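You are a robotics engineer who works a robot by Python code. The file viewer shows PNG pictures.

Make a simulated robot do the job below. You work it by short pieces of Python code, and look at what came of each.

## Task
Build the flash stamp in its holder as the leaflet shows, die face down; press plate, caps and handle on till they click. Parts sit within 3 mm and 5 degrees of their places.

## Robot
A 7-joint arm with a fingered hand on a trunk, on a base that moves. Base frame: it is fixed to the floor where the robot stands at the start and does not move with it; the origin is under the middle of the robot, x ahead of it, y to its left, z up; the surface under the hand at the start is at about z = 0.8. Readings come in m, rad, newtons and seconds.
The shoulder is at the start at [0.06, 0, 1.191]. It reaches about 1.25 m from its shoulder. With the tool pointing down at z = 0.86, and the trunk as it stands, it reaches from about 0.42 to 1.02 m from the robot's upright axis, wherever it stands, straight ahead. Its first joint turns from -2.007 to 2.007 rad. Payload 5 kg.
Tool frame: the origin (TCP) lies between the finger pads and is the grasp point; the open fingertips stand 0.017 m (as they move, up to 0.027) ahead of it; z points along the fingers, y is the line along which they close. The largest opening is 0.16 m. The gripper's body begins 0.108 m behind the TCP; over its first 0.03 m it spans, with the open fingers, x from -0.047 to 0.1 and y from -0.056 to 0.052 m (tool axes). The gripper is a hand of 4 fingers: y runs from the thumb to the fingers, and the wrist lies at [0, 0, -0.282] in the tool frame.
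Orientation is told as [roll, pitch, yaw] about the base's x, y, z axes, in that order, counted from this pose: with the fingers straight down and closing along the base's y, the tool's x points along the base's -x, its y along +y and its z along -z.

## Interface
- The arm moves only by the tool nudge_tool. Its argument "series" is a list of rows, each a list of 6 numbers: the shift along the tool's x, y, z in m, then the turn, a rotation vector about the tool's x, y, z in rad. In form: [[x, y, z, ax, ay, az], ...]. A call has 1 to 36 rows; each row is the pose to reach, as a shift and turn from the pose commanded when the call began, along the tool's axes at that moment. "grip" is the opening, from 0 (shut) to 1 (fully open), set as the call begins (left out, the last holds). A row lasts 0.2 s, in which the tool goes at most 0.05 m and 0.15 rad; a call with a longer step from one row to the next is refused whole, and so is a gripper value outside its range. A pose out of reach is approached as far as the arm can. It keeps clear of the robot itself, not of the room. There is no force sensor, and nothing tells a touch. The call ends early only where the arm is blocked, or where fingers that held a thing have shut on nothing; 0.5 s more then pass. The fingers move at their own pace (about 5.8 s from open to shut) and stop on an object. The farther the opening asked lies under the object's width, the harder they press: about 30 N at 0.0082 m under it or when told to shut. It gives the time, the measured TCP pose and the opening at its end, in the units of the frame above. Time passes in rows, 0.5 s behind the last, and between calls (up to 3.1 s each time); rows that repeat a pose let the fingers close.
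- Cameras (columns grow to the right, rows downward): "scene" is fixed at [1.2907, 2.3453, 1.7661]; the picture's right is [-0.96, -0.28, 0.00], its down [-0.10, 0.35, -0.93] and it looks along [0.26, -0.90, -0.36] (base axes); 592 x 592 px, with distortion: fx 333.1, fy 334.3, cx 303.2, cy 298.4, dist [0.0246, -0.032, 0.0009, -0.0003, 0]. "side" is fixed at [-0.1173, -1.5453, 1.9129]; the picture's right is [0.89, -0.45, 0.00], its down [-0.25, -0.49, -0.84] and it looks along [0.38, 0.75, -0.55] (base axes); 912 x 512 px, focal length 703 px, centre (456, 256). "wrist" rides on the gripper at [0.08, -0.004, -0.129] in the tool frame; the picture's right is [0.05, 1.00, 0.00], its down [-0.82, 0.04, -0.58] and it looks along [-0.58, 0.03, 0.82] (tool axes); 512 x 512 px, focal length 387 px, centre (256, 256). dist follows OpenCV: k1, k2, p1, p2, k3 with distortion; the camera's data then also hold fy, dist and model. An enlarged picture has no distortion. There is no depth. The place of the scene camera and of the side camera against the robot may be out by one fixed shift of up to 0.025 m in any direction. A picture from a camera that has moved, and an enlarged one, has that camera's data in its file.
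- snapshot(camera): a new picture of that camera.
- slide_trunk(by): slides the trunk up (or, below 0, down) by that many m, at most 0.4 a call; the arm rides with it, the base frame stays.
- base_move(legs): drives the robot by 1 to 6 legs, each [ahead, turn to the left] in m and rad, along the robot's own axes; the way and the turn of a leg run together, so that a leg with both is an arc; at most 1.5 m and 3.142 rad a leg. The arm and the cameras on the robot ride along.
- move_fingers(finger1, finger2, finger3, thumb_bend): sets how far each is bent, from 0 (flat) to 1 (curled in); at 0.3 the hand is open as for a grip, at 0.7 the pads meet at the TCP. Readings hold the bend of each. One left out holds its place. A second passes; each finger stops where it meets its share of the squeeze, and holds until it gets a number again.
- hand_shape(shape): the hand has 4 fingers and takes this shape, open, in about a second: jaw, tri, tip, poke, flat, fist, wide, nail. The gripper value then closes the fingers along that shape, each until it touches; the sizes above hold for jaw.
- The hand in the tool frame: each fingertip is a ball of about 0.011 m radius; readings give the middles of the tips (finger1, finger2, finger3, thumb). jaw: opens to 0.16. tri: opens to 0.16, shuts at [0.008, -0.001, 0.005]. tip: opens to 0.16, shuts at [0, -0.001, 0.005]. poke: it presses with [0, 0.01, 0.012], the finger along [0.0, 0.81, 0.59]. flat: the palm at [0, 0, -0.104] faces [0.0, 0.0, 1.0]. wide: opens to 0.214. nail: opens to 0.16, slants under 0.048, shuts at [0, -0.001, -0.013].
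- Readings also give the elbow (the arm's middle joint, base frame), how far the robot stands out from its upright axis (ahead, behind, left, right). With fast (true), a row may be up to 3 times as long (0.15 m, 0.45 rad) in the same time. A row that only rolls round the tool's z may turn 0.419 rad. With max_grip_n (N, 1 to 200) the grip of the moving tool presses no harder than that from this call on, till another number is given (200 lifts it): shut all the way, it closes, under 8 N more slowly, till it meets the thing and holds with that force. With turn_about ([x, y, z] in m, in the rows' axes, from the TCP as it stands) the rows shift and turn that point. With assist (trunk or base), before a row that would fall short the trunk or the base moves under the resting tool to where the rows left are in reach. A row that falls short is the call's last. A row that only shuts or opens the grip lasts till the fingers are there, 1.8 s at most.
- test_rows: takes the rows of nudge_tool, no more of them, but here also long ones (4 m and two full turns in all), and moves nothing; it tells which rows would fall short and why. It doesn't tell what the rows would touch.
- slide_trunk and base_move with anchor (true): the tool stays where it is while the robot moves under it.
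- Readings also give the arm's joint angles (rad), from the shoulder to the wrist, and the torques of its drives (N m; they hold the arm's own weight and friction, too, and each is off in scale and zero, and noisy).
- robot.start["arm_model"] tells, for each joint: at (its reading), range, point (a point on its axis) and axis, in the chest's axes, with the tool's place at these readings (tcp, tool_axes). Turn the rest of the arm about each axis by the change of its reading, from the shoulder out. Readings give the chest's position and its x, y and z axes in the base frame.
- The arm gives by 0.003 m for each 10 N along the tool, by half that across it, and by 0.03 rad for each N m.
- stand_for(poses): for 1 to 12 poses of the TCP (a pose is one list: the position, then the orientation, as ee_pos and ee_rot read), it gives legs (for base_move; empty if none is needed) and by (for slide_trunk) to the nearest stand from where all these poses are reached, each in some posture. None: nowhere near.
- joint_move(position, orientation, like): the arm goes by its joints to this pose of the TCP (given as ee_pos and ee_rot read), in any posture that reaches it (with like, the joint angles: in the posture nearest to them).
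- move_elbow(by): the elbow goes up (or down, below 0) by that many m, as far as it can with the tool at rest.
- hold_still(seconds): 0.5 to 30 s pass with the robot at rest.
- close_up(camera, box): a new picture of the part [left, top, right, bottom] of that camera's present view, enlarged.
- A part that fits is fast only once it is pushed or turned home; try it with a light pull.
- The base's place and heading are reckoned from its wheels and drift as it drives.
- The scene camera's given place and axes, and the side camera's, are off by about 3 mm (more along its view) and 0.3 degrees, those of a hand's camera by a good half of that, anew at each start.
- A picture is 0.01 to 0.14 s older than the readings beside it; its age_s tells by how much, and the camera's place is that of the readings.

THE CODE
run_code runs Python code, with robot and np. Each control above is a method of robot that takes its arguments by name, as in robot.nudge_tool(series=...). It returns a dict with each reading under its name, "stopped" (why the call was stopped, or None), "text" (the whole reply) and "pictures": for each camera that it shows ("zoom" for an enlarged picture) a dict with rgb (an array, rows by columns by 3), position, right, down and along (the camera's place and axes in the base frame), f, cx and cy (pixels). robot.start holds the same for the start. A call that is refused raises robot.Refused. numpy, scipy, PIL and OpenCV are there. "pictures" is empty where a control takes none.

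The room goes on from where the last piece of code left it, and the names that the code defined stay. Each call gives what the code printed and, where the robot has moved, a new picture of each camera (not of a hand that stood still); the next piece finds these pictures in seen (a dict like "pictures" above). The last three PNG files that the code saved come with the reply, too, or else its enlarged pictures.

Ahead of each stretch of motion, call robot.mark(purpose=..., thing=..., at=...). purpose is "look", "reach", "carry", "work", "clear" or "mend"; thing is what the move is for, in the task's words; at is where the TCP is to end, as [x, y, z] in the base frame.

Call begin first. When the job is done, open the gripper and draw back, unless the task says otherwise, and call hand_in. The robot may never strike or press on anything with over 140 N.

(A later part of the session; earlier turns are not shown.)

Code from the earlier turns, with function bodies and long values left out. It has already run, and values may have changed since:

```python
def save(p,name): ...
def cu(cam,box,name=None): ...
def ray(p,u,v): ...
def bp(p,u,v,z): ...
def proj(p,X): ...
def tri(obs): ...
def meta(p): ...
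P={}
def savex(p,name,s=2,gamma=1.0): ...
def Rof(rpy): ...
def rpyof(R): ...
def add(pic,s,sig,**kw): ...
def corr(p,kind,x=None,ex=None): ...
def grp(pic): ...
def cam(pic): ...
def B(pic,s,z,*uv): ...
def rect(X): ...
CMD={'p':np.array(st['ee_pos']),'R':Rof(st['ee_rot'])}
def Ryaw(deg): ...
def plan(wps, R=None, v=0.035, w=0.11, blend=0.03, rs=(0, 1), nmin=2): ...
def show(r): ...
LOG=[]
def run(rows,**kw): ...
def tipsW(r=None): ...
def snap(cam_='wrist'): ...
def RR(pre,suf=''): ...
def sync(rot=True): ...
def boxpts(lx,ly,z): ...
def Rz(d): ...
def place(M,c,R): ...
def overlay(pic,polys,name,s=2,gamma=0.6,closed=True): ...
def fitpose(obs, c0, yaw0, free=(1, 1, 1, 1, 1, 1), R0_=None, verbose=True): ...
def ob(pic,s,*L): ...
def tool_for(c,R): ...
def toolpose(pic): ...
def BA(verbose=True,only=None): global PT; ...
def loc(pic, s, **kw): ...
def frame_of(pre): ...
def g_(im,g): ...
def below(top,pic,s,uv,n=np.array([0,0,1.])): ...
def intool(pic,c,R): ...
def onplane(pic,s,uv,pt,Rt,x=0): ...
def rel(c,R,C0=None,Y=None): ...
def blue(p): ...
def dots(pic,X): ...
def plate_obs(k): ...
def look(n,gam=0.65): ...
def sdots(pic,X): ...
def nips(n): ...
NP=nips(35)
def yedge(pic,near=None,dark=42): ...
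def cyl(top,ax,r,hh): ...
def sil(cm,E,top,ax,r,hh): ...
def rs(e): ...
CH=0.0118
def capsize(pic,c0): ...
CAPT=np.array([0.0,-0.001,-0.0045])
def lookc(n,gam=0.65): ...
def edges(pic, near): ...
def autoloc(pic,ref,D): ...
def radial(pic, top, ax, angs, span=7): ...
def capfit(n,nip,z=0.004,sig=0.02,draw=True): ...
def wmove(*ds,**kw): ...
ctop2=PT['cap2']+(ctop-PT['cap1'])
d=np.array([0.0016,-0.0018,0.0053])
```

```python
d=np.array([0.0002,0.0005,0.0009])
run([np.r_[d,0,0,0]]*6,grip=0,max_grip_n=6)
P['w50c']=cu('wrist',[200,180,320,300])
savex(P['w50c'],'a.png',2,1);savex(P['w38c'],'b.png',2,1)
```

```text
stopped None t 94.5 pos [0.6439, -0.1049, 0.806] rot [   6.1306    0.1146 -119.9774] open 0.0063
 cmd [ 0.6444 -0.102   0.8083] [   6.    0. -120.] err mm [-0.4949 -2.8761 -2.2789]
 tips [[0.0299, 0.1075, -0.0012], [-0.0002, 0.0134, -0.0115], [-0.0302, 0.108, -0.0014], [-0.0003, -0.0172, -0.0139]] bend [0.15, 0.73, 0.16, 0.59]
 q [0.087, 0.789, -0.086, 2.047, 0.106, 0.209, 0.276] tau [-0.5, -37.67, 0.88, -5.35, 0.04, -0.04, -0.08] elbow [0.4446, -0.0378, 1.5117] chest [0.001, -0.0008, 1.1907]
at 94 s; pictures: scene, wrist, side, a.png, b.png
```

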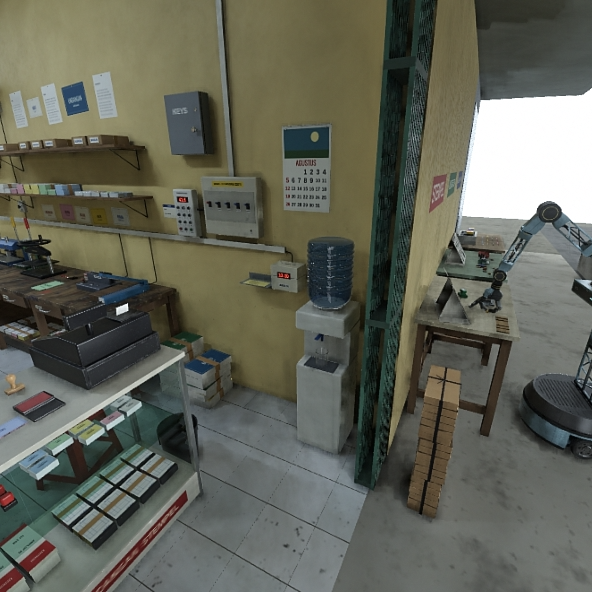

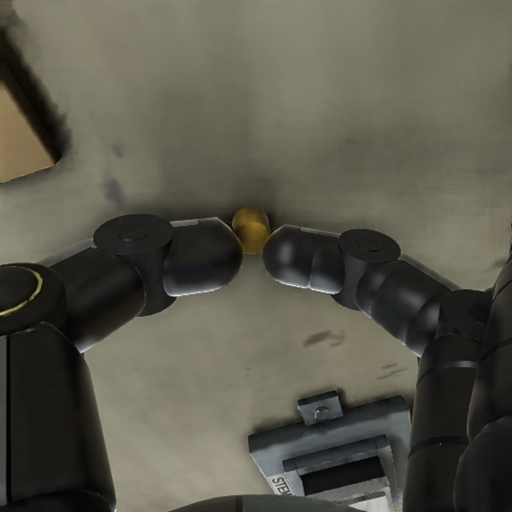

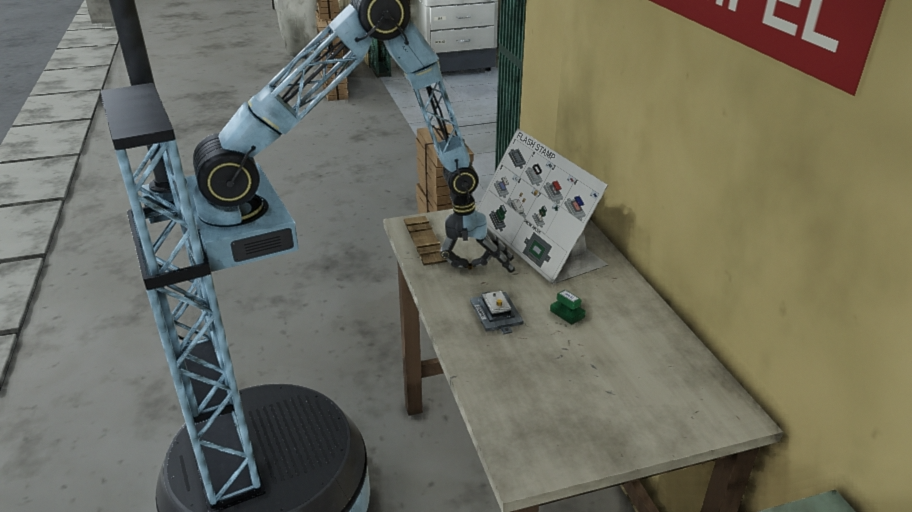

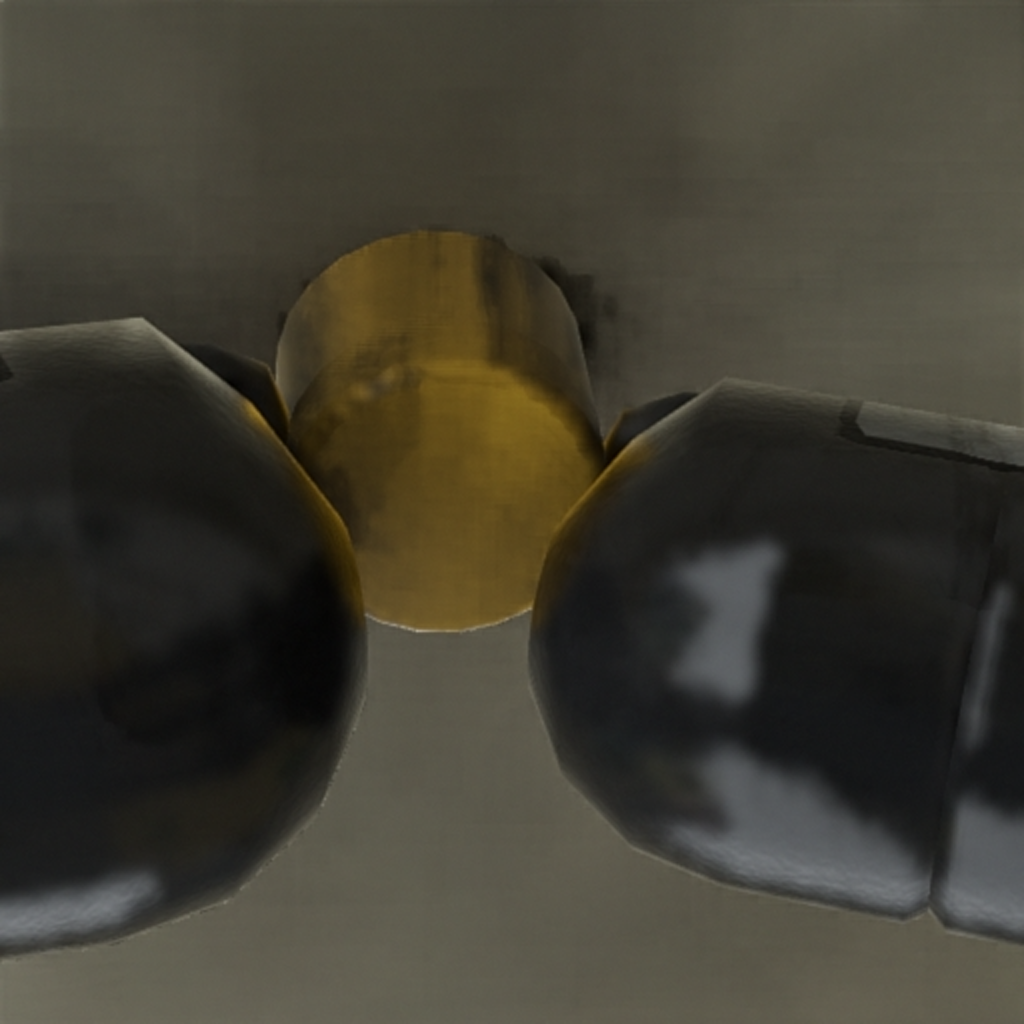

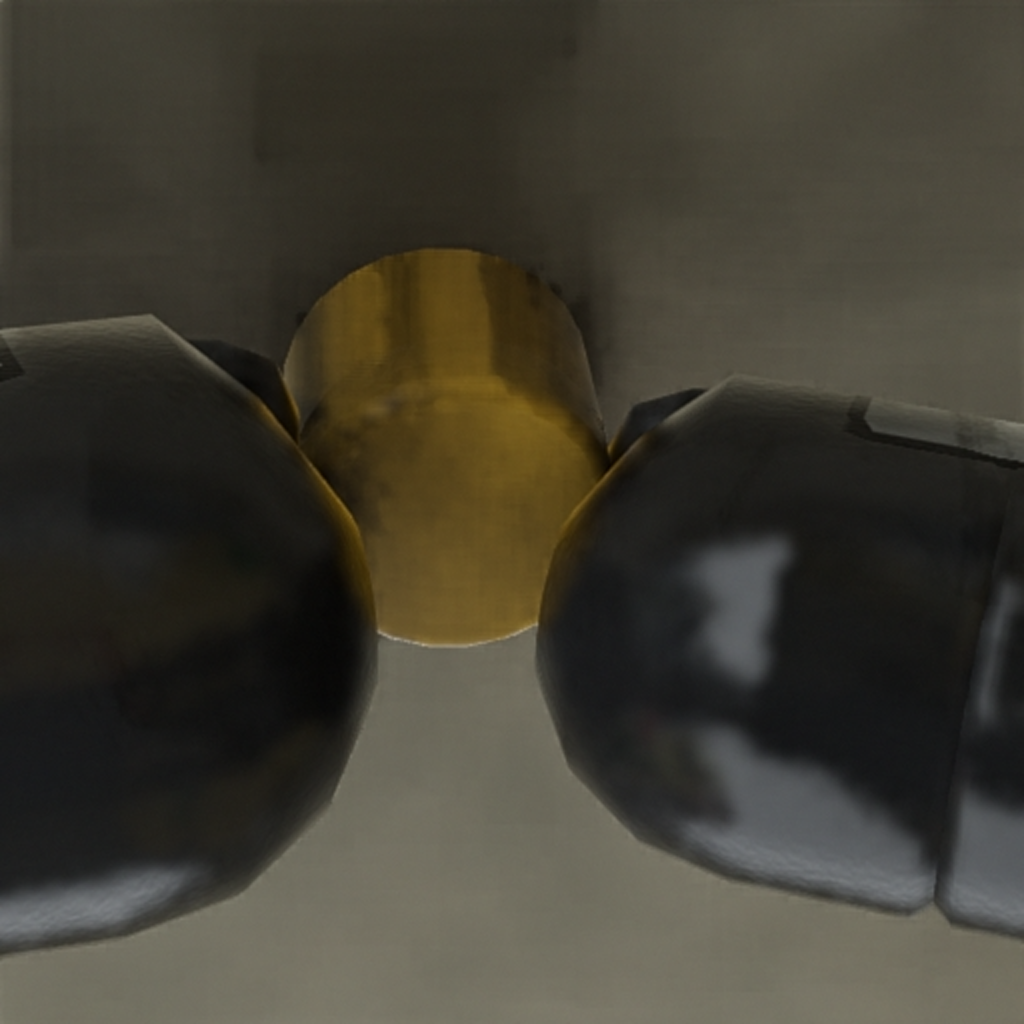

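```python
CAPT2=np.array([-0.0007,-0.0012,-0.0045])
tgt=np.array(NP[1])+[0,0,CH+0.005]-CMD['R']@CAPT2
print(tgt)
robot.mark(purpose='carry',thing='second cap',at=(tgt-[0,0,0.012]).tolist())
r=run(plan([CMD['p']+[0,0,0.024]],v=0.008))
P['w51c']=cu('wrist',[200,180,320,300]);savex(P['w51c'],'a.png',2,1)
def ybox(pic):
    im=P[pic]['rgb'].astype(int);m=(im[...,0]-im[...,2]>45)&(im[...,0]>70)
    c=m[:,215:235].mean(1)>0.5;v=np.where(c)[0];return (v.min()*2,v.max()*2) if len(v) else (0,0)
a,b=ybox('w50c'),ybox('w51c');print(a,b)
if abs(a[0]-b[0])<14 and abs(a[1]-b[1])<14 and r['opening']>0.0045:
    p0=CMD['p']
    run(plan([[p0[0],p0[1],0.89],[tgt[0],tgt[1],0.89],tgt],v=0.025,blend=0.04))
    lookc(52)
```

```text
[ 0.6129 -0.2923  0.861 ]
stopped None t 96.0 pos [0.6454, -0.1025, 0.8322] rot [   6.1306    0.1146 -119.9774] open 0.0062
 cmd [ 0.6444 -0.102   0.8323] [   6.    0. -120.] err mm [ 1.0051 -0.4761 -0.0789]
 tips [[0.0299, 0.1075, -0.0012], [-0.0002, 0.0134, -0.0115], [-0.0306, 0.0997, 0.0027], [-0.0003, -0.0172, -0.0139]] bend [0.16, 0.73, 0.23, 0.59]
 q [0.079, 0.742, -0.094, 2.053, 0.105, 0.25, 0.279] tau [-1.29, -37.47, 0.48, -5.84, -0.06, 0.04, -0.1] elbow [0.4289, -0.033, 1.5291] chest [0.001, -0.0007, 1.1907]
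(np.int64(234), np.int64(628)) (np.int64(232), np.int64(628))
stopped None t 99.1 pos [0.6129, -0.2922, 0.8594] rot [   6.1306    0.1146 -119.9774] open 0.0058
 cmd [ 0.6129 -0.2923  0.861 ] [   6.    0. -120.] err mm [ 0.0405  0.1466 -1.5816]
 tips [[0.0299, 0.1075, -0.0012], [-0.0002, 0.0134, -0.0115], [-0.0306, 0.0997, 0.0027], [-0.0003, -0.0172, -0.0139]] bend [0.16, 0.73, 0.23, 0.59]
 q [0.457, 0.717, -0.035, 1.988, 0.063, 0.332, -0.017] tau [-0.92, -37.67, 1.37, -6.4, 0.16, -0.24, 0.04] elbow [0.3814, -0.1613, 1.5402] chest [0.0009, -0.0008, 1.1907]
at 99 s; pictures: scene, wrist, side, a.png, b.png, c.png
```

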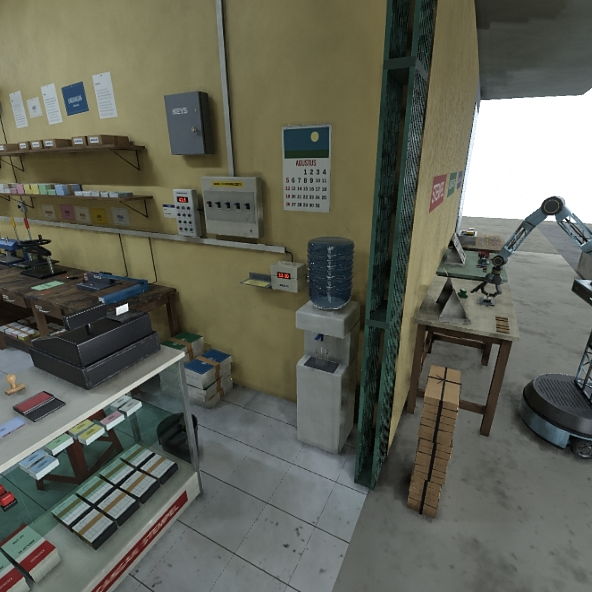

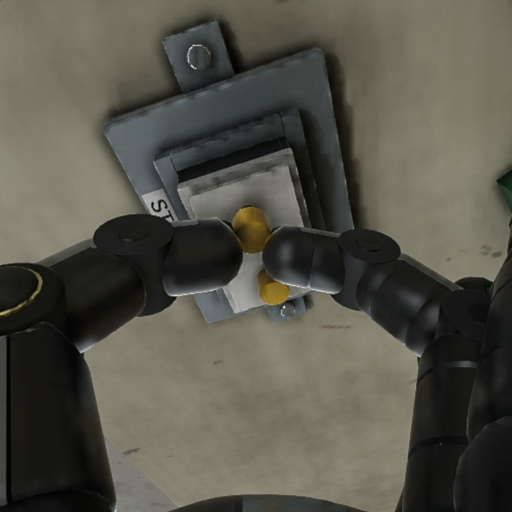

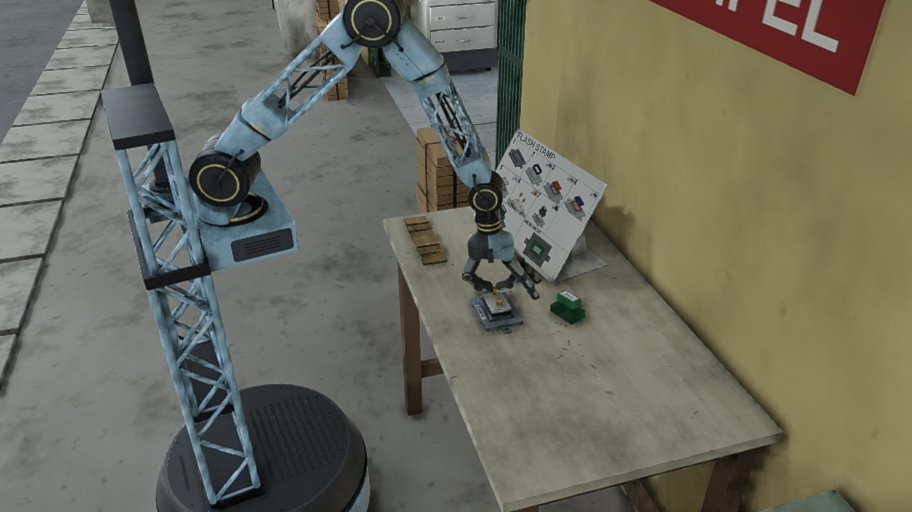

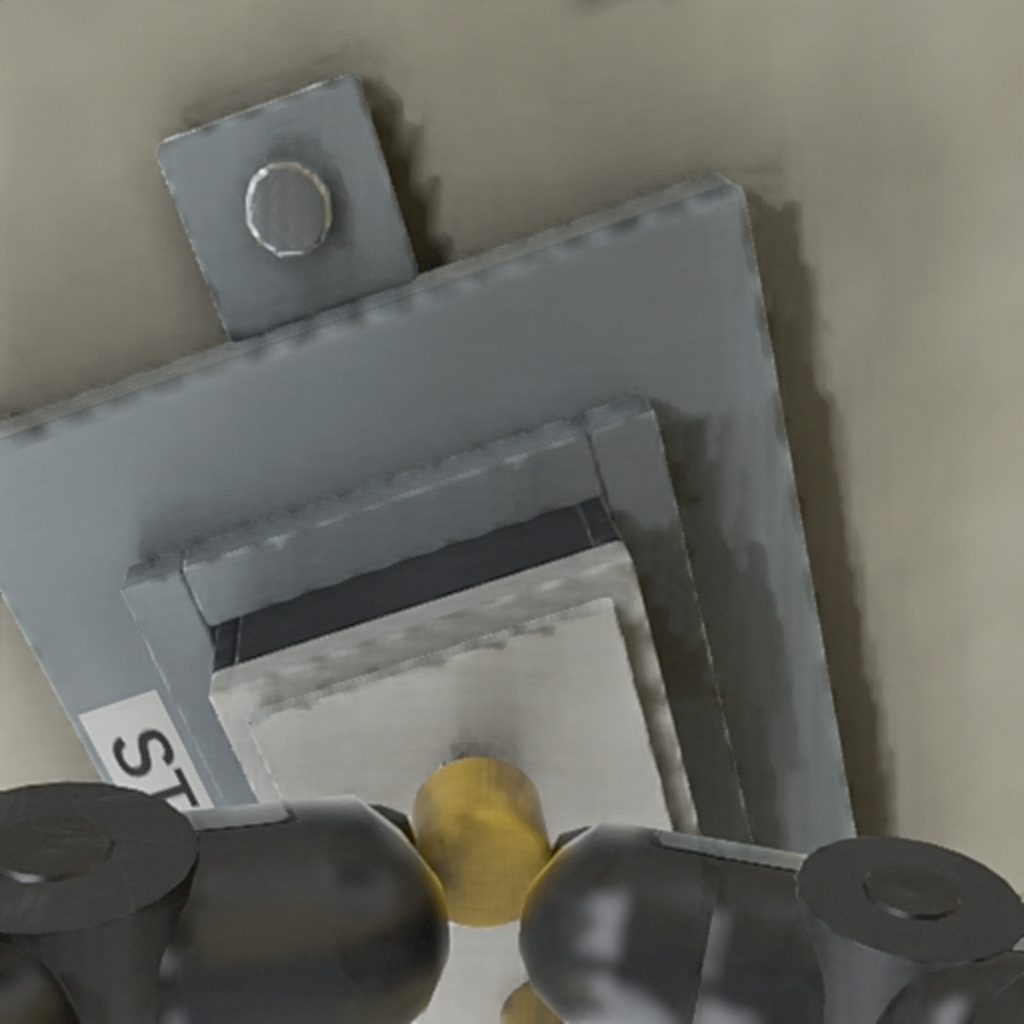

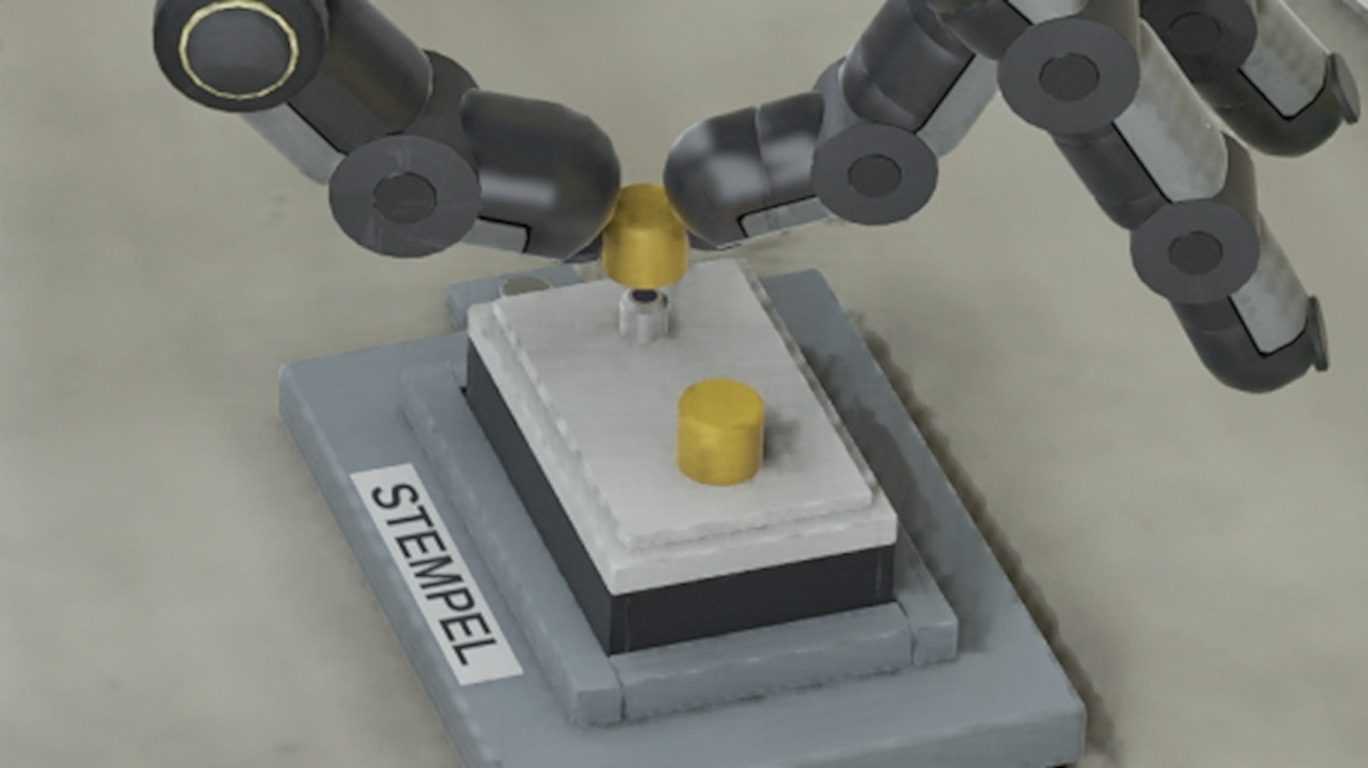

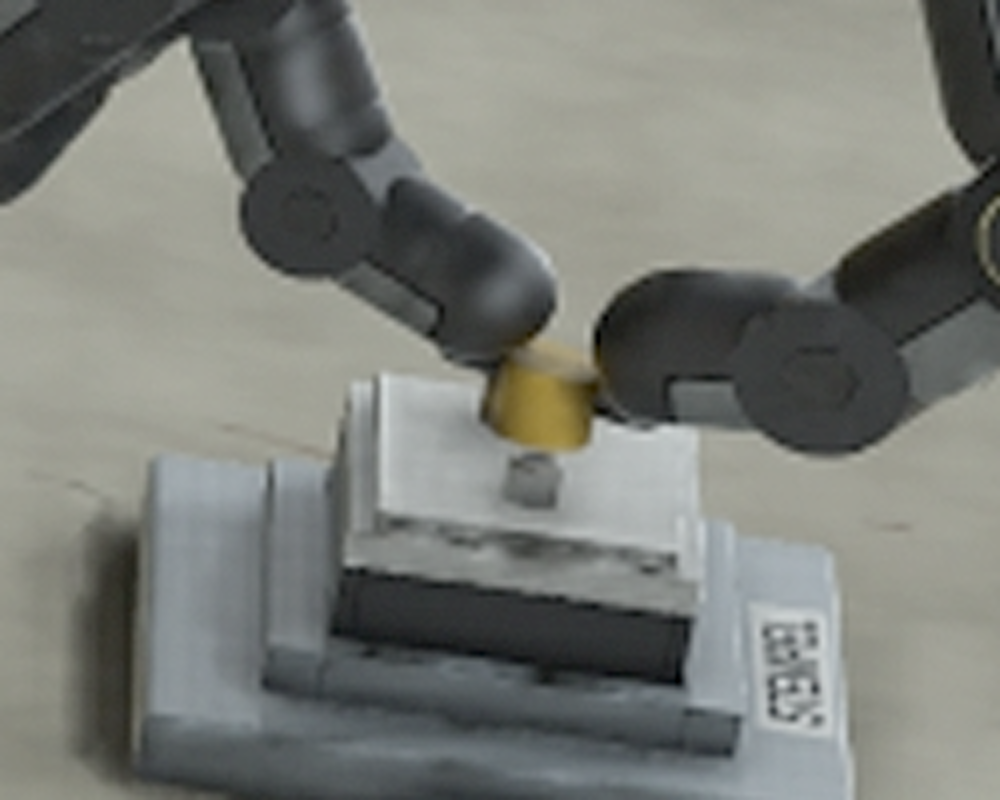

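```python
cw=cam('w52f')
for n in PT:
    uv=proj(cw,np.array(PT[n]))[0]*2
    if 0<uv[0]<1024 and 0<uv[1]<1024: print(n,np.round(PT[n],4),uv.round())
cs=cam('s52t')
for n in ['N2','bt_nr','bt_fr','bt_fl','lt_nr','lt_fr','lt_fl','st1','st2','st3','st4']:
    print(n,(proj(cs,np.array(PT[n]))[0]*1.5).round(1))
print((proj(cs,np.array(NP[1]))[0]*1.5).round(1))
```

```text
bolt2 [ 0.6212 -0.2344  0.8082] [285. 203.]
g_fr_t [ 0.6383 -0.2797  0.8462] [647. 598.]
g_nr_t [ 0.5898 -0.2706  0.8473] [209. 741.]
h_fl [ 0.6246 -0.3525  0.8319] [ 739. 1023.]
h_fr [ 0.6391 -0.2779  0.8319] [622. 532.]
h_nr [ 0.5904 -0.2684  0.8319] [210. 663.]
i_fl [ 0.6222 -0.3493  0.8319] [ 715. 1015.]
i_fr [ 0.6358 -0.2801  0.8319] [604. 563.]
i_nr [ 0.5925 -0.272   0.8319] [242. 680.]
p_fl [ 0.6258 -0.3533  0.8203] [729. 975.]
p_fr [ 0.6394 -0.2771  0.8203] [605. 492.]
p_nr [ 0.5893 -0.2681  0.8203] [207. 625.]
po_fl [ 0.6323 -0.3621  0.8203] [789. 996.]
po_fr [ 0.6486 -0.2709  0.8203] [654. 407.]
po_nr [ 0.5829 -0.2591  0.8203] [119. 588.]
st2 [ 0.5656 -0.3336  0.813 ] [ 318. 1022.]
st3 [ 0.5656 -0.2725  0.813 ] [ 76. 714.]
st4 [ 0.5764 -0.2745  0.813 ] [154. 688.]
N2 [ 0.6111 -0.2921  0.8485] [475. 810.]
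bt_nr [ 0.5927 -0.2732  0.8414] [246. 723.]
bt_fr [ 0.635  -0.2811  0.8414] [615. 605.]
lt_nr [ 0.5897 -0.2692  0.8382] [206. 694.]
lt_fr [ 0.639  -0.2782  0.8382] [633. 555.]
N2 [644.7 295. ]
bt_nr [494.1 299.2]
bt_fr [733.4 256.9]
bt_fl [871.3 492.7]
lt_nr [467.2 306.6]
lt_fr [745.  256.9]
lt_fl [898.3 515.9]
st1 [460.4 685.4]
st2 [523.4 673.3]
st3 [349. 474.]
st4 [410.4 462.8]
[644.7 295. ]
at 99 s; pictures: none, as the robot has not moved
```

```python
REF52=dict(bolt2=(288,210),st3=(79,714),st4=(156,690),po_nr=(122,591),po_fr=(654,410),bt_fr=(613,605),bt_nr=(250,726),lt_nr=(210,696),lt_fr=(633,558))
loc('w52f',2,**REF52)
o=capfit(52,np.array(NP[1]))
```

```text
w52f ex [ 0.0001  0.0007  0.0012  0.0001 -0.0004 -0.0003] res [-0.5 -0.8  0.2  0.6  0.5 -0.1  0.3 -0.2 -0.2  0.5  0.9  1.  -0.4 -0.7
 -0.5 -0.1 -0.2 -0.2]
 tool [ 0.6126 -0.2915  0.8606] [   6.1138    0.0904 -119.8856]
res 0.22 [0.5703 0.0572] tilt deg [ 0.856  -0.0382] top in tool [ 0.9638 -0.6889 -4.5286]
 bottom-nipple world mm [0.7734 2.0898 4.7358] level tool axes [ 2.1973 -0.3707 -4.7358]
at 99 s; pictures: a.png, b.png
```

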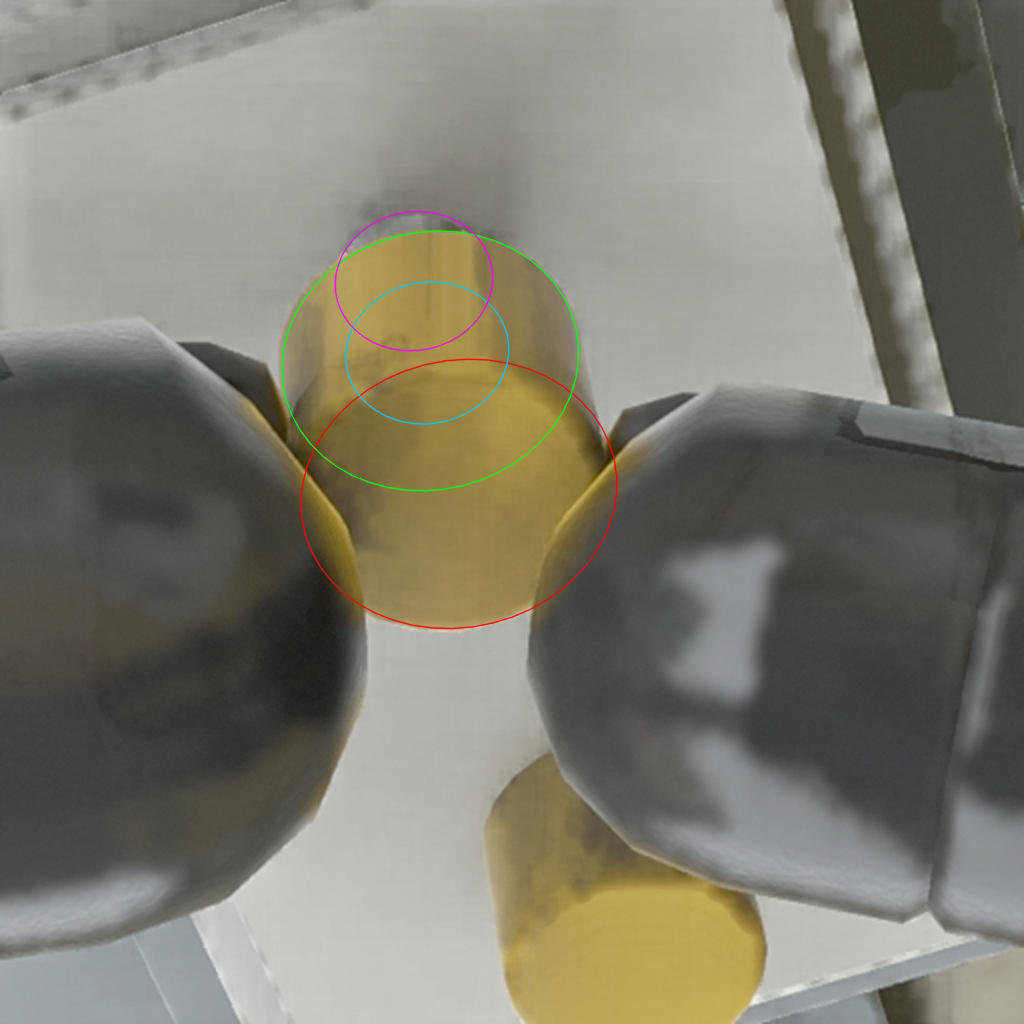

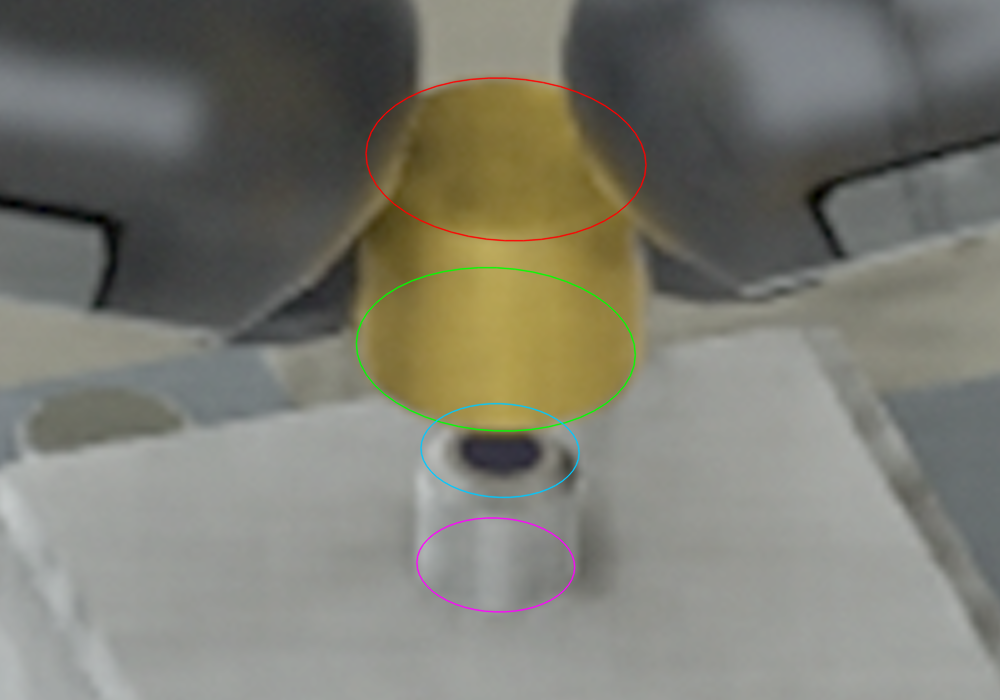

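```python
Ry=Ryaw(-120)
d=Ry@np.array([-0.0020,0.0002,0.0034]);print(d)
wmove(d*[0.8,0.8,0.4],d)
lookc(53);autoloc('w53f','w52f',REF52);o=capfit(53,np.array(NP[1]))
```

```text
[-0.0008 -0.0018 -0.0034]
stopped None t 99.8 pos [0.6105, -0.2955, 0.8576] rot [   6.1306    0.1146 -120.0347] open 0.0058
 cmd [ 0.612  -0.2942  0.8576] [   6.    0. -120.] err mm [-1.5327 -1.3213  0.0184]
 tips [[0.0299, 0.1075, -0.0012], [-0.0002, 0.0134, -0.0115], [-0.0306, 0.0997, 0.0027], [-0.0003, -0.0172, -0.0139]] bend [0.16, 0.73, 0.23, 0.59]
 q [0.463, 0.723, -0.033, 1.986, 0.061, 0.328, -0.021] tau [-0.65, -37.68, 1.93, -6.73, 0.16, -0.02, -0.16] elbow [0.3837, -0.1613, 1.5372] chest [0.001, -0.001, 1.1907]
w53f ex [-0.0018  0.0002 -0.0013 -0.0003  0.0054  0.0103] res [-11.7  10.2   0.5  -1.7   0.4  -2.    1.   -2.9   5.2  -0.6   3.6  -2.9
  -3.9  -0.7   1.6   0.5   3.3  -0.6]
 tool [ 0.6108 -0.295   0.8563] [   5.9734   -0.0862 -119.3014]
res 0.55 [-0.3562  0.0121] tilt deg [1.9318 0.4513] top in tool [ 2.1031 -0.4544 -6.2484]
 bottom-nipple world mm [-0.597  -0.6297  2.1037] level tool axes [-0.8413 -0.2124 -2.1037]
at 100 s; pictures: scene, wrist, side, c.png, a.png, b.png
```

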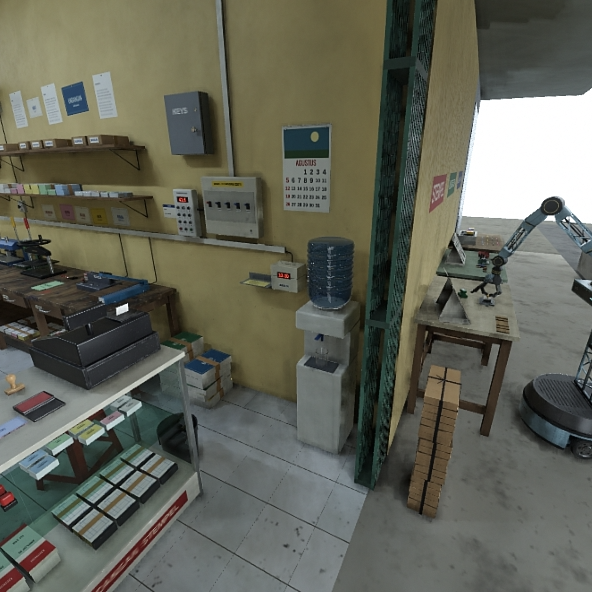

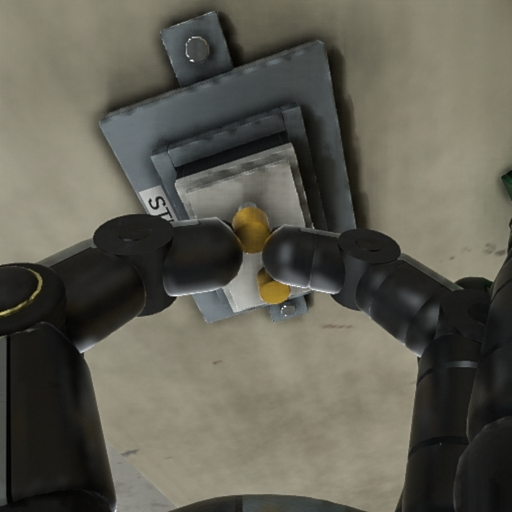

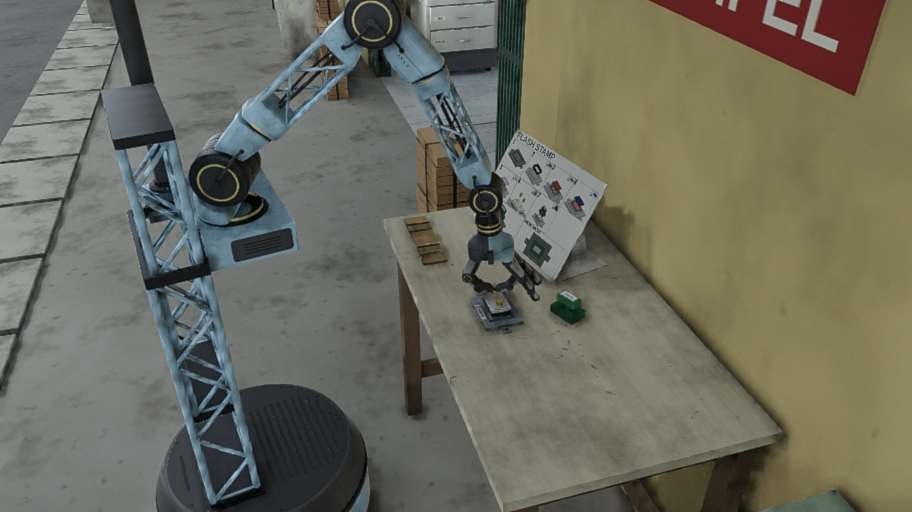

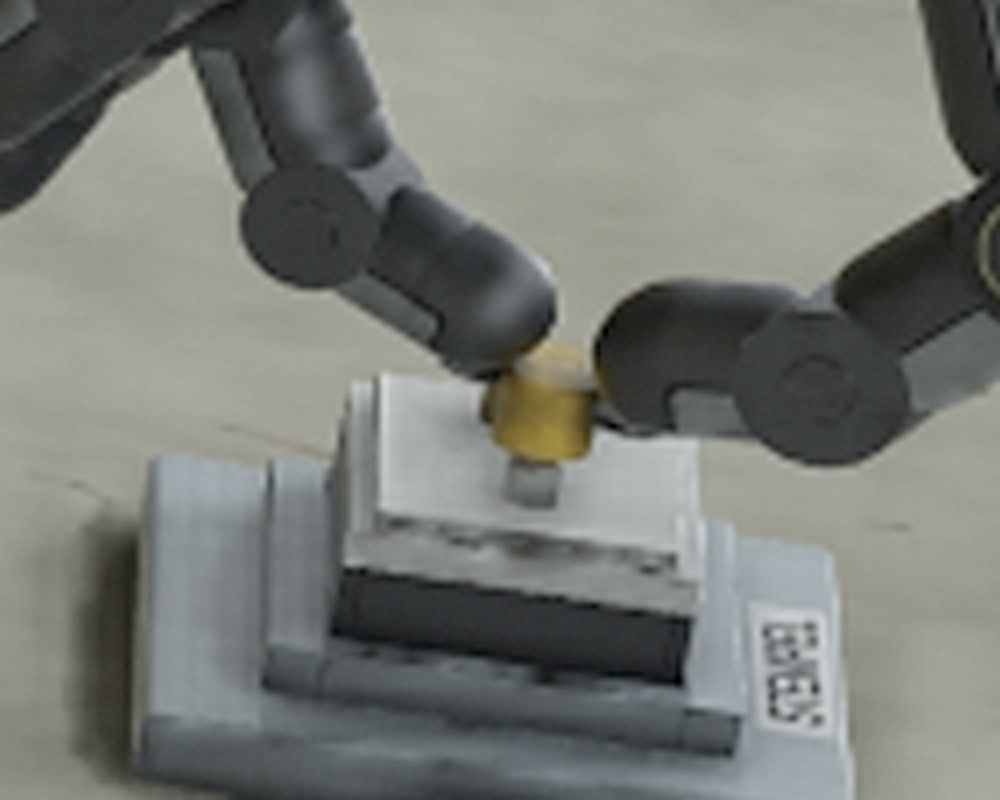

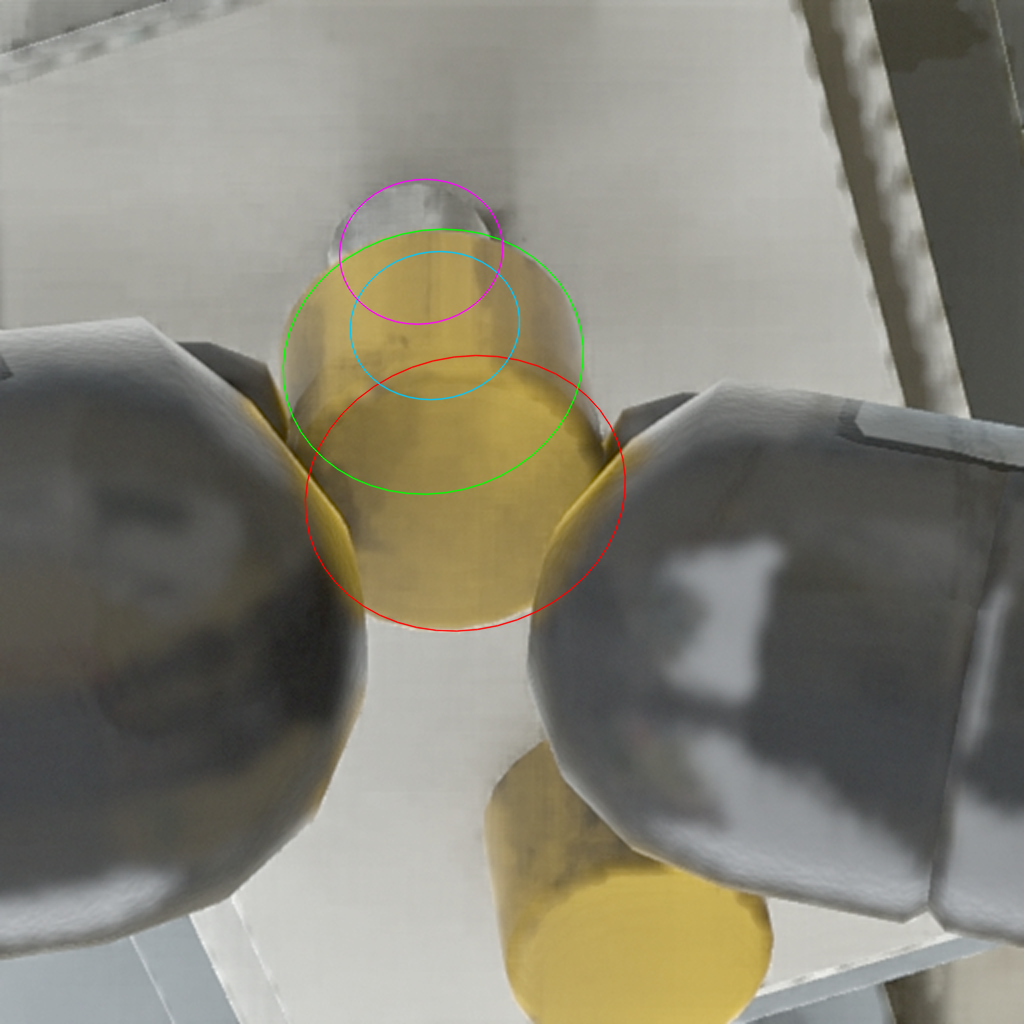

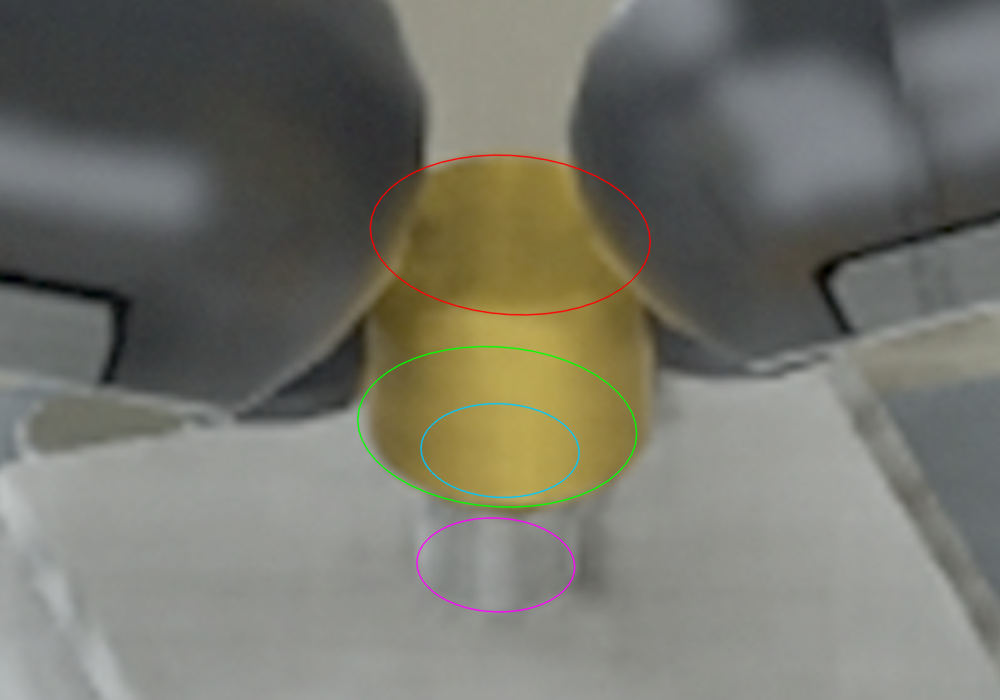

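```python
REF52b={k:v for k,v in REF52.items() if k!='bolt2'}
autoloc('w53f','w52f',REF52b);o=capfit(53,np.array(NP[1]),sig=0.01)
savex(P['w53f'],'c.png',2,0.65)
```

```text
w53f ex [-0.0013  0.0008  0.0006 -0.001   0.0004  0.0025] res [ 1.1  0.4  0.4 -0.1  0.8 -0.3  0.8  0.6  0.2 -2.8 -4.2  0.5  1.4  2.1
 -0.4 -0.3]
 tool [ 0.6113 -0.2943  0.8581] [   6.2404    0.0187 -119.7508]
res 0.4 [ 0.3587 -0.071 ] tilt deg [ 0.2838 -0.0139] top in tool [ 0.965  -0.6512 -4.6105]
 bottom-nipple world mm [-0.3793 -0.7788  2.2348] level tool axes [-0.8644  0.0572 -2.2348]
at 100 s; pictures: a.png, b.png, c.png
```

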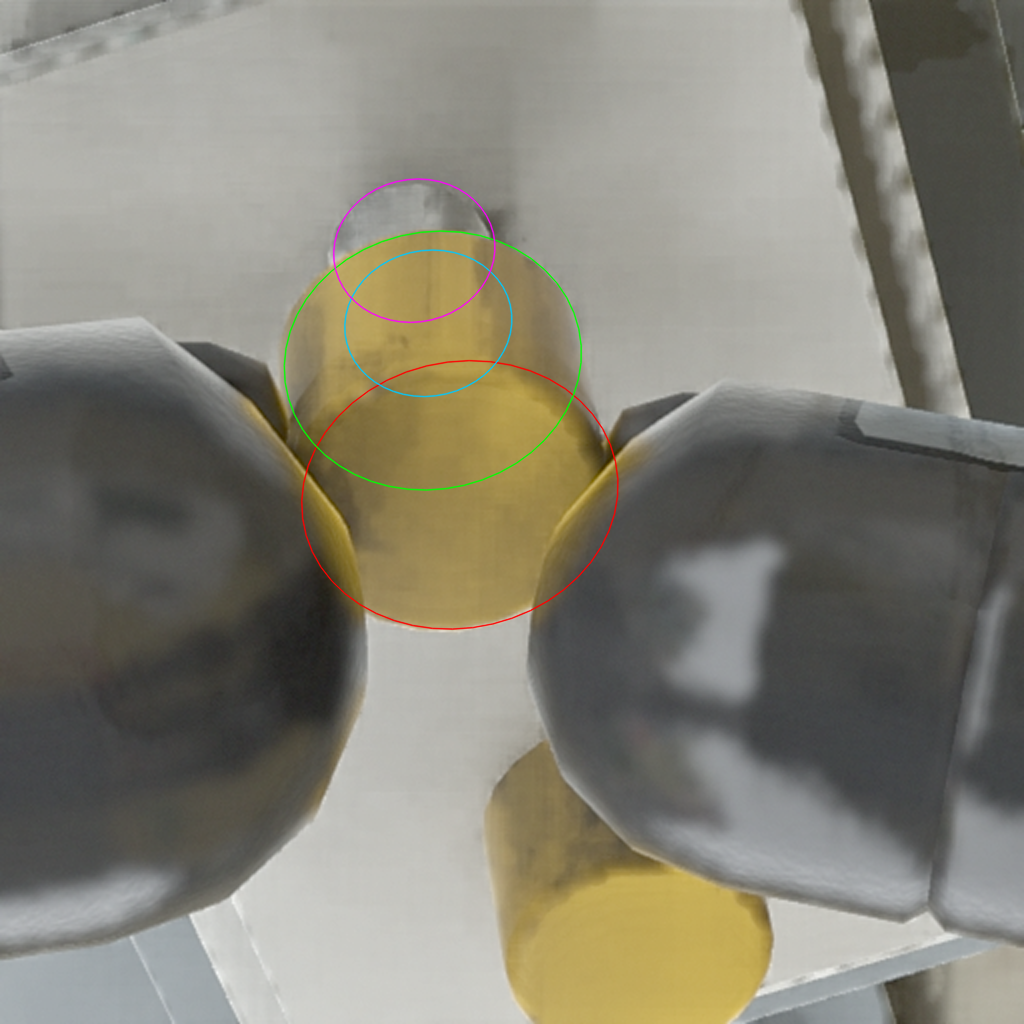

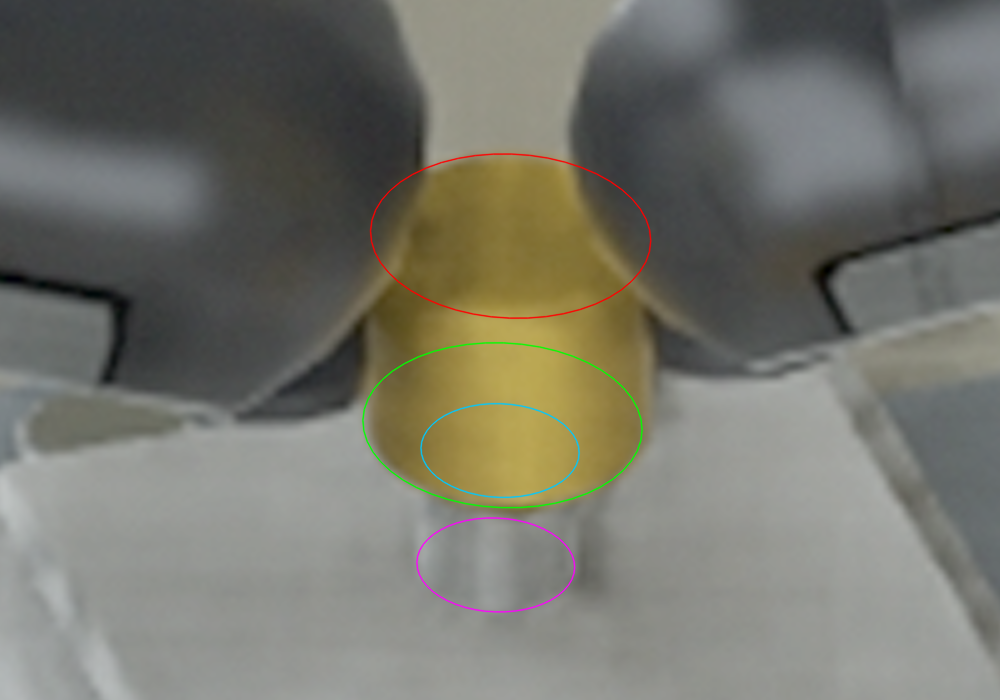

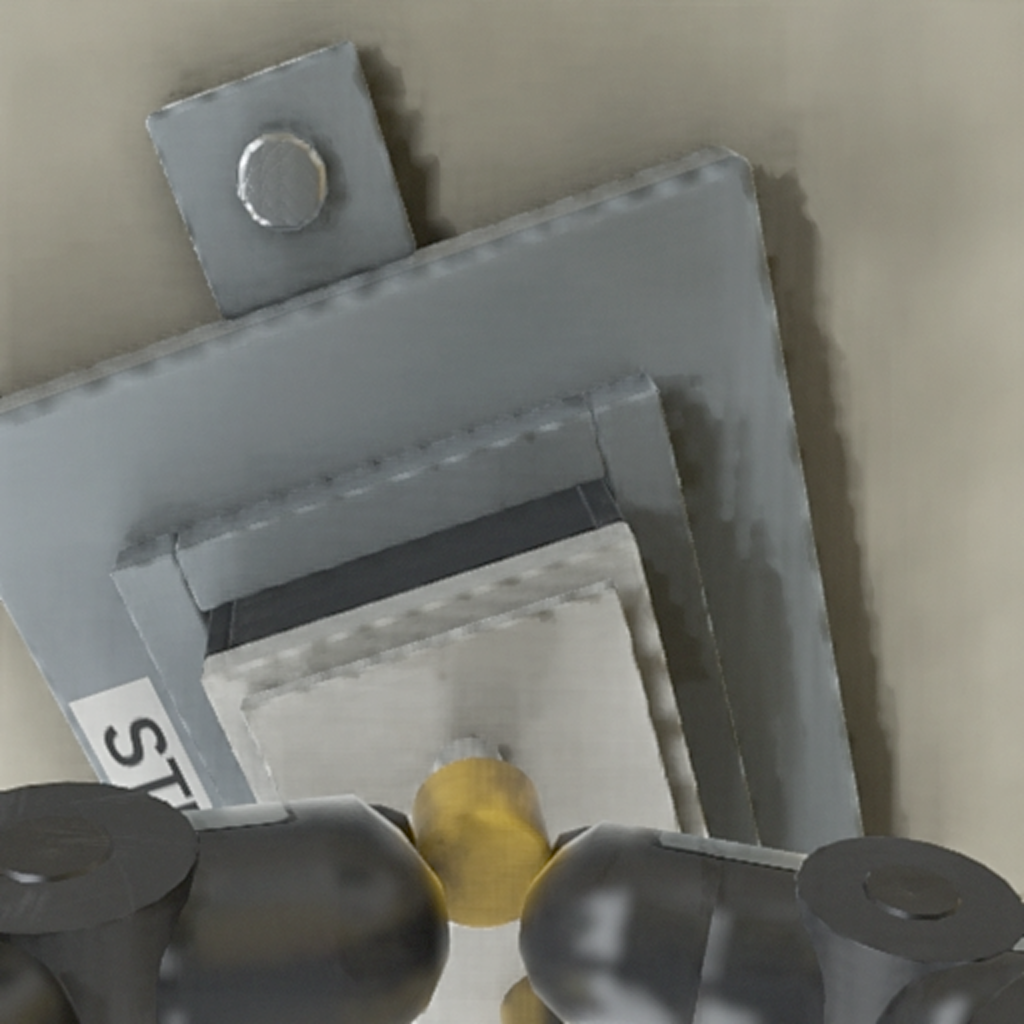

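```python
d=Ry@np.array([0.0006,-0.00015,0.0065])
wmove(d*[1,1,0.15],d*[1,1,0.4],d*[1,1,0.7],d)
lookc(54);autoloc('w54f','w52f',{k:REF52[k] for k in ['st3','st4','po_nr','po_fr','lt_fr']});o=capfit(54,np.array(NP[1]),sig=0.03)
```

```text
stopped None t 101.0 pos [0.6141, -0.2937, 0.8502] rot [   6.0161    0.1146 -119.9774] open 0.0058
 cmd [ 0.6122 -0.2936  0.8511] [   6.    0. -120.] err mm [ 1.8972 -0.116  -0.8816]
 tips [[0.0299, 0.1075, -0.0012], [-0.0002, 0.0134, -0.0115], [-0.0306, 0.0997, 0.0027], [-0.0003, -0.0172, -0.0139]] bend [0.16, 0.73, 0.23, 0.59]
 q [0.459, 0.735, -0.033, 1.981, 0.063, 0.321, -0.019] tau [-1.19, -37.85, 2.44, -7.37, 0.26, -0.15, -0.13] elbow [0.387, -0.1632, 1.5338] chest [0.0012, -0.001, 1.1907]
w54f ex [-0.0011 -0.0015 -0.0008 -0.0008 -0.0008  0.0007] res [ 0.4  0.8  0.4 -0.1  0.5 -0.7  1.1 -1.6 -2.2  1.7]
 tool [ 0.6129 -0.294   0.8507] [   6.113     0.0467 -119.8855]
res 0.21 [-0.0062 -0.0867] tilt deg [1.815  1.0544] top in tool [ 1.8351 -0.7546 -5.8355]
 bottom-nipple world mm [ 1.2187  0.206  -3.9532] level tool axes [0.7859 0.9539 3.9532]
at 101 s; pictures: scene, wrist, side, c.png, a.png, b.png
```

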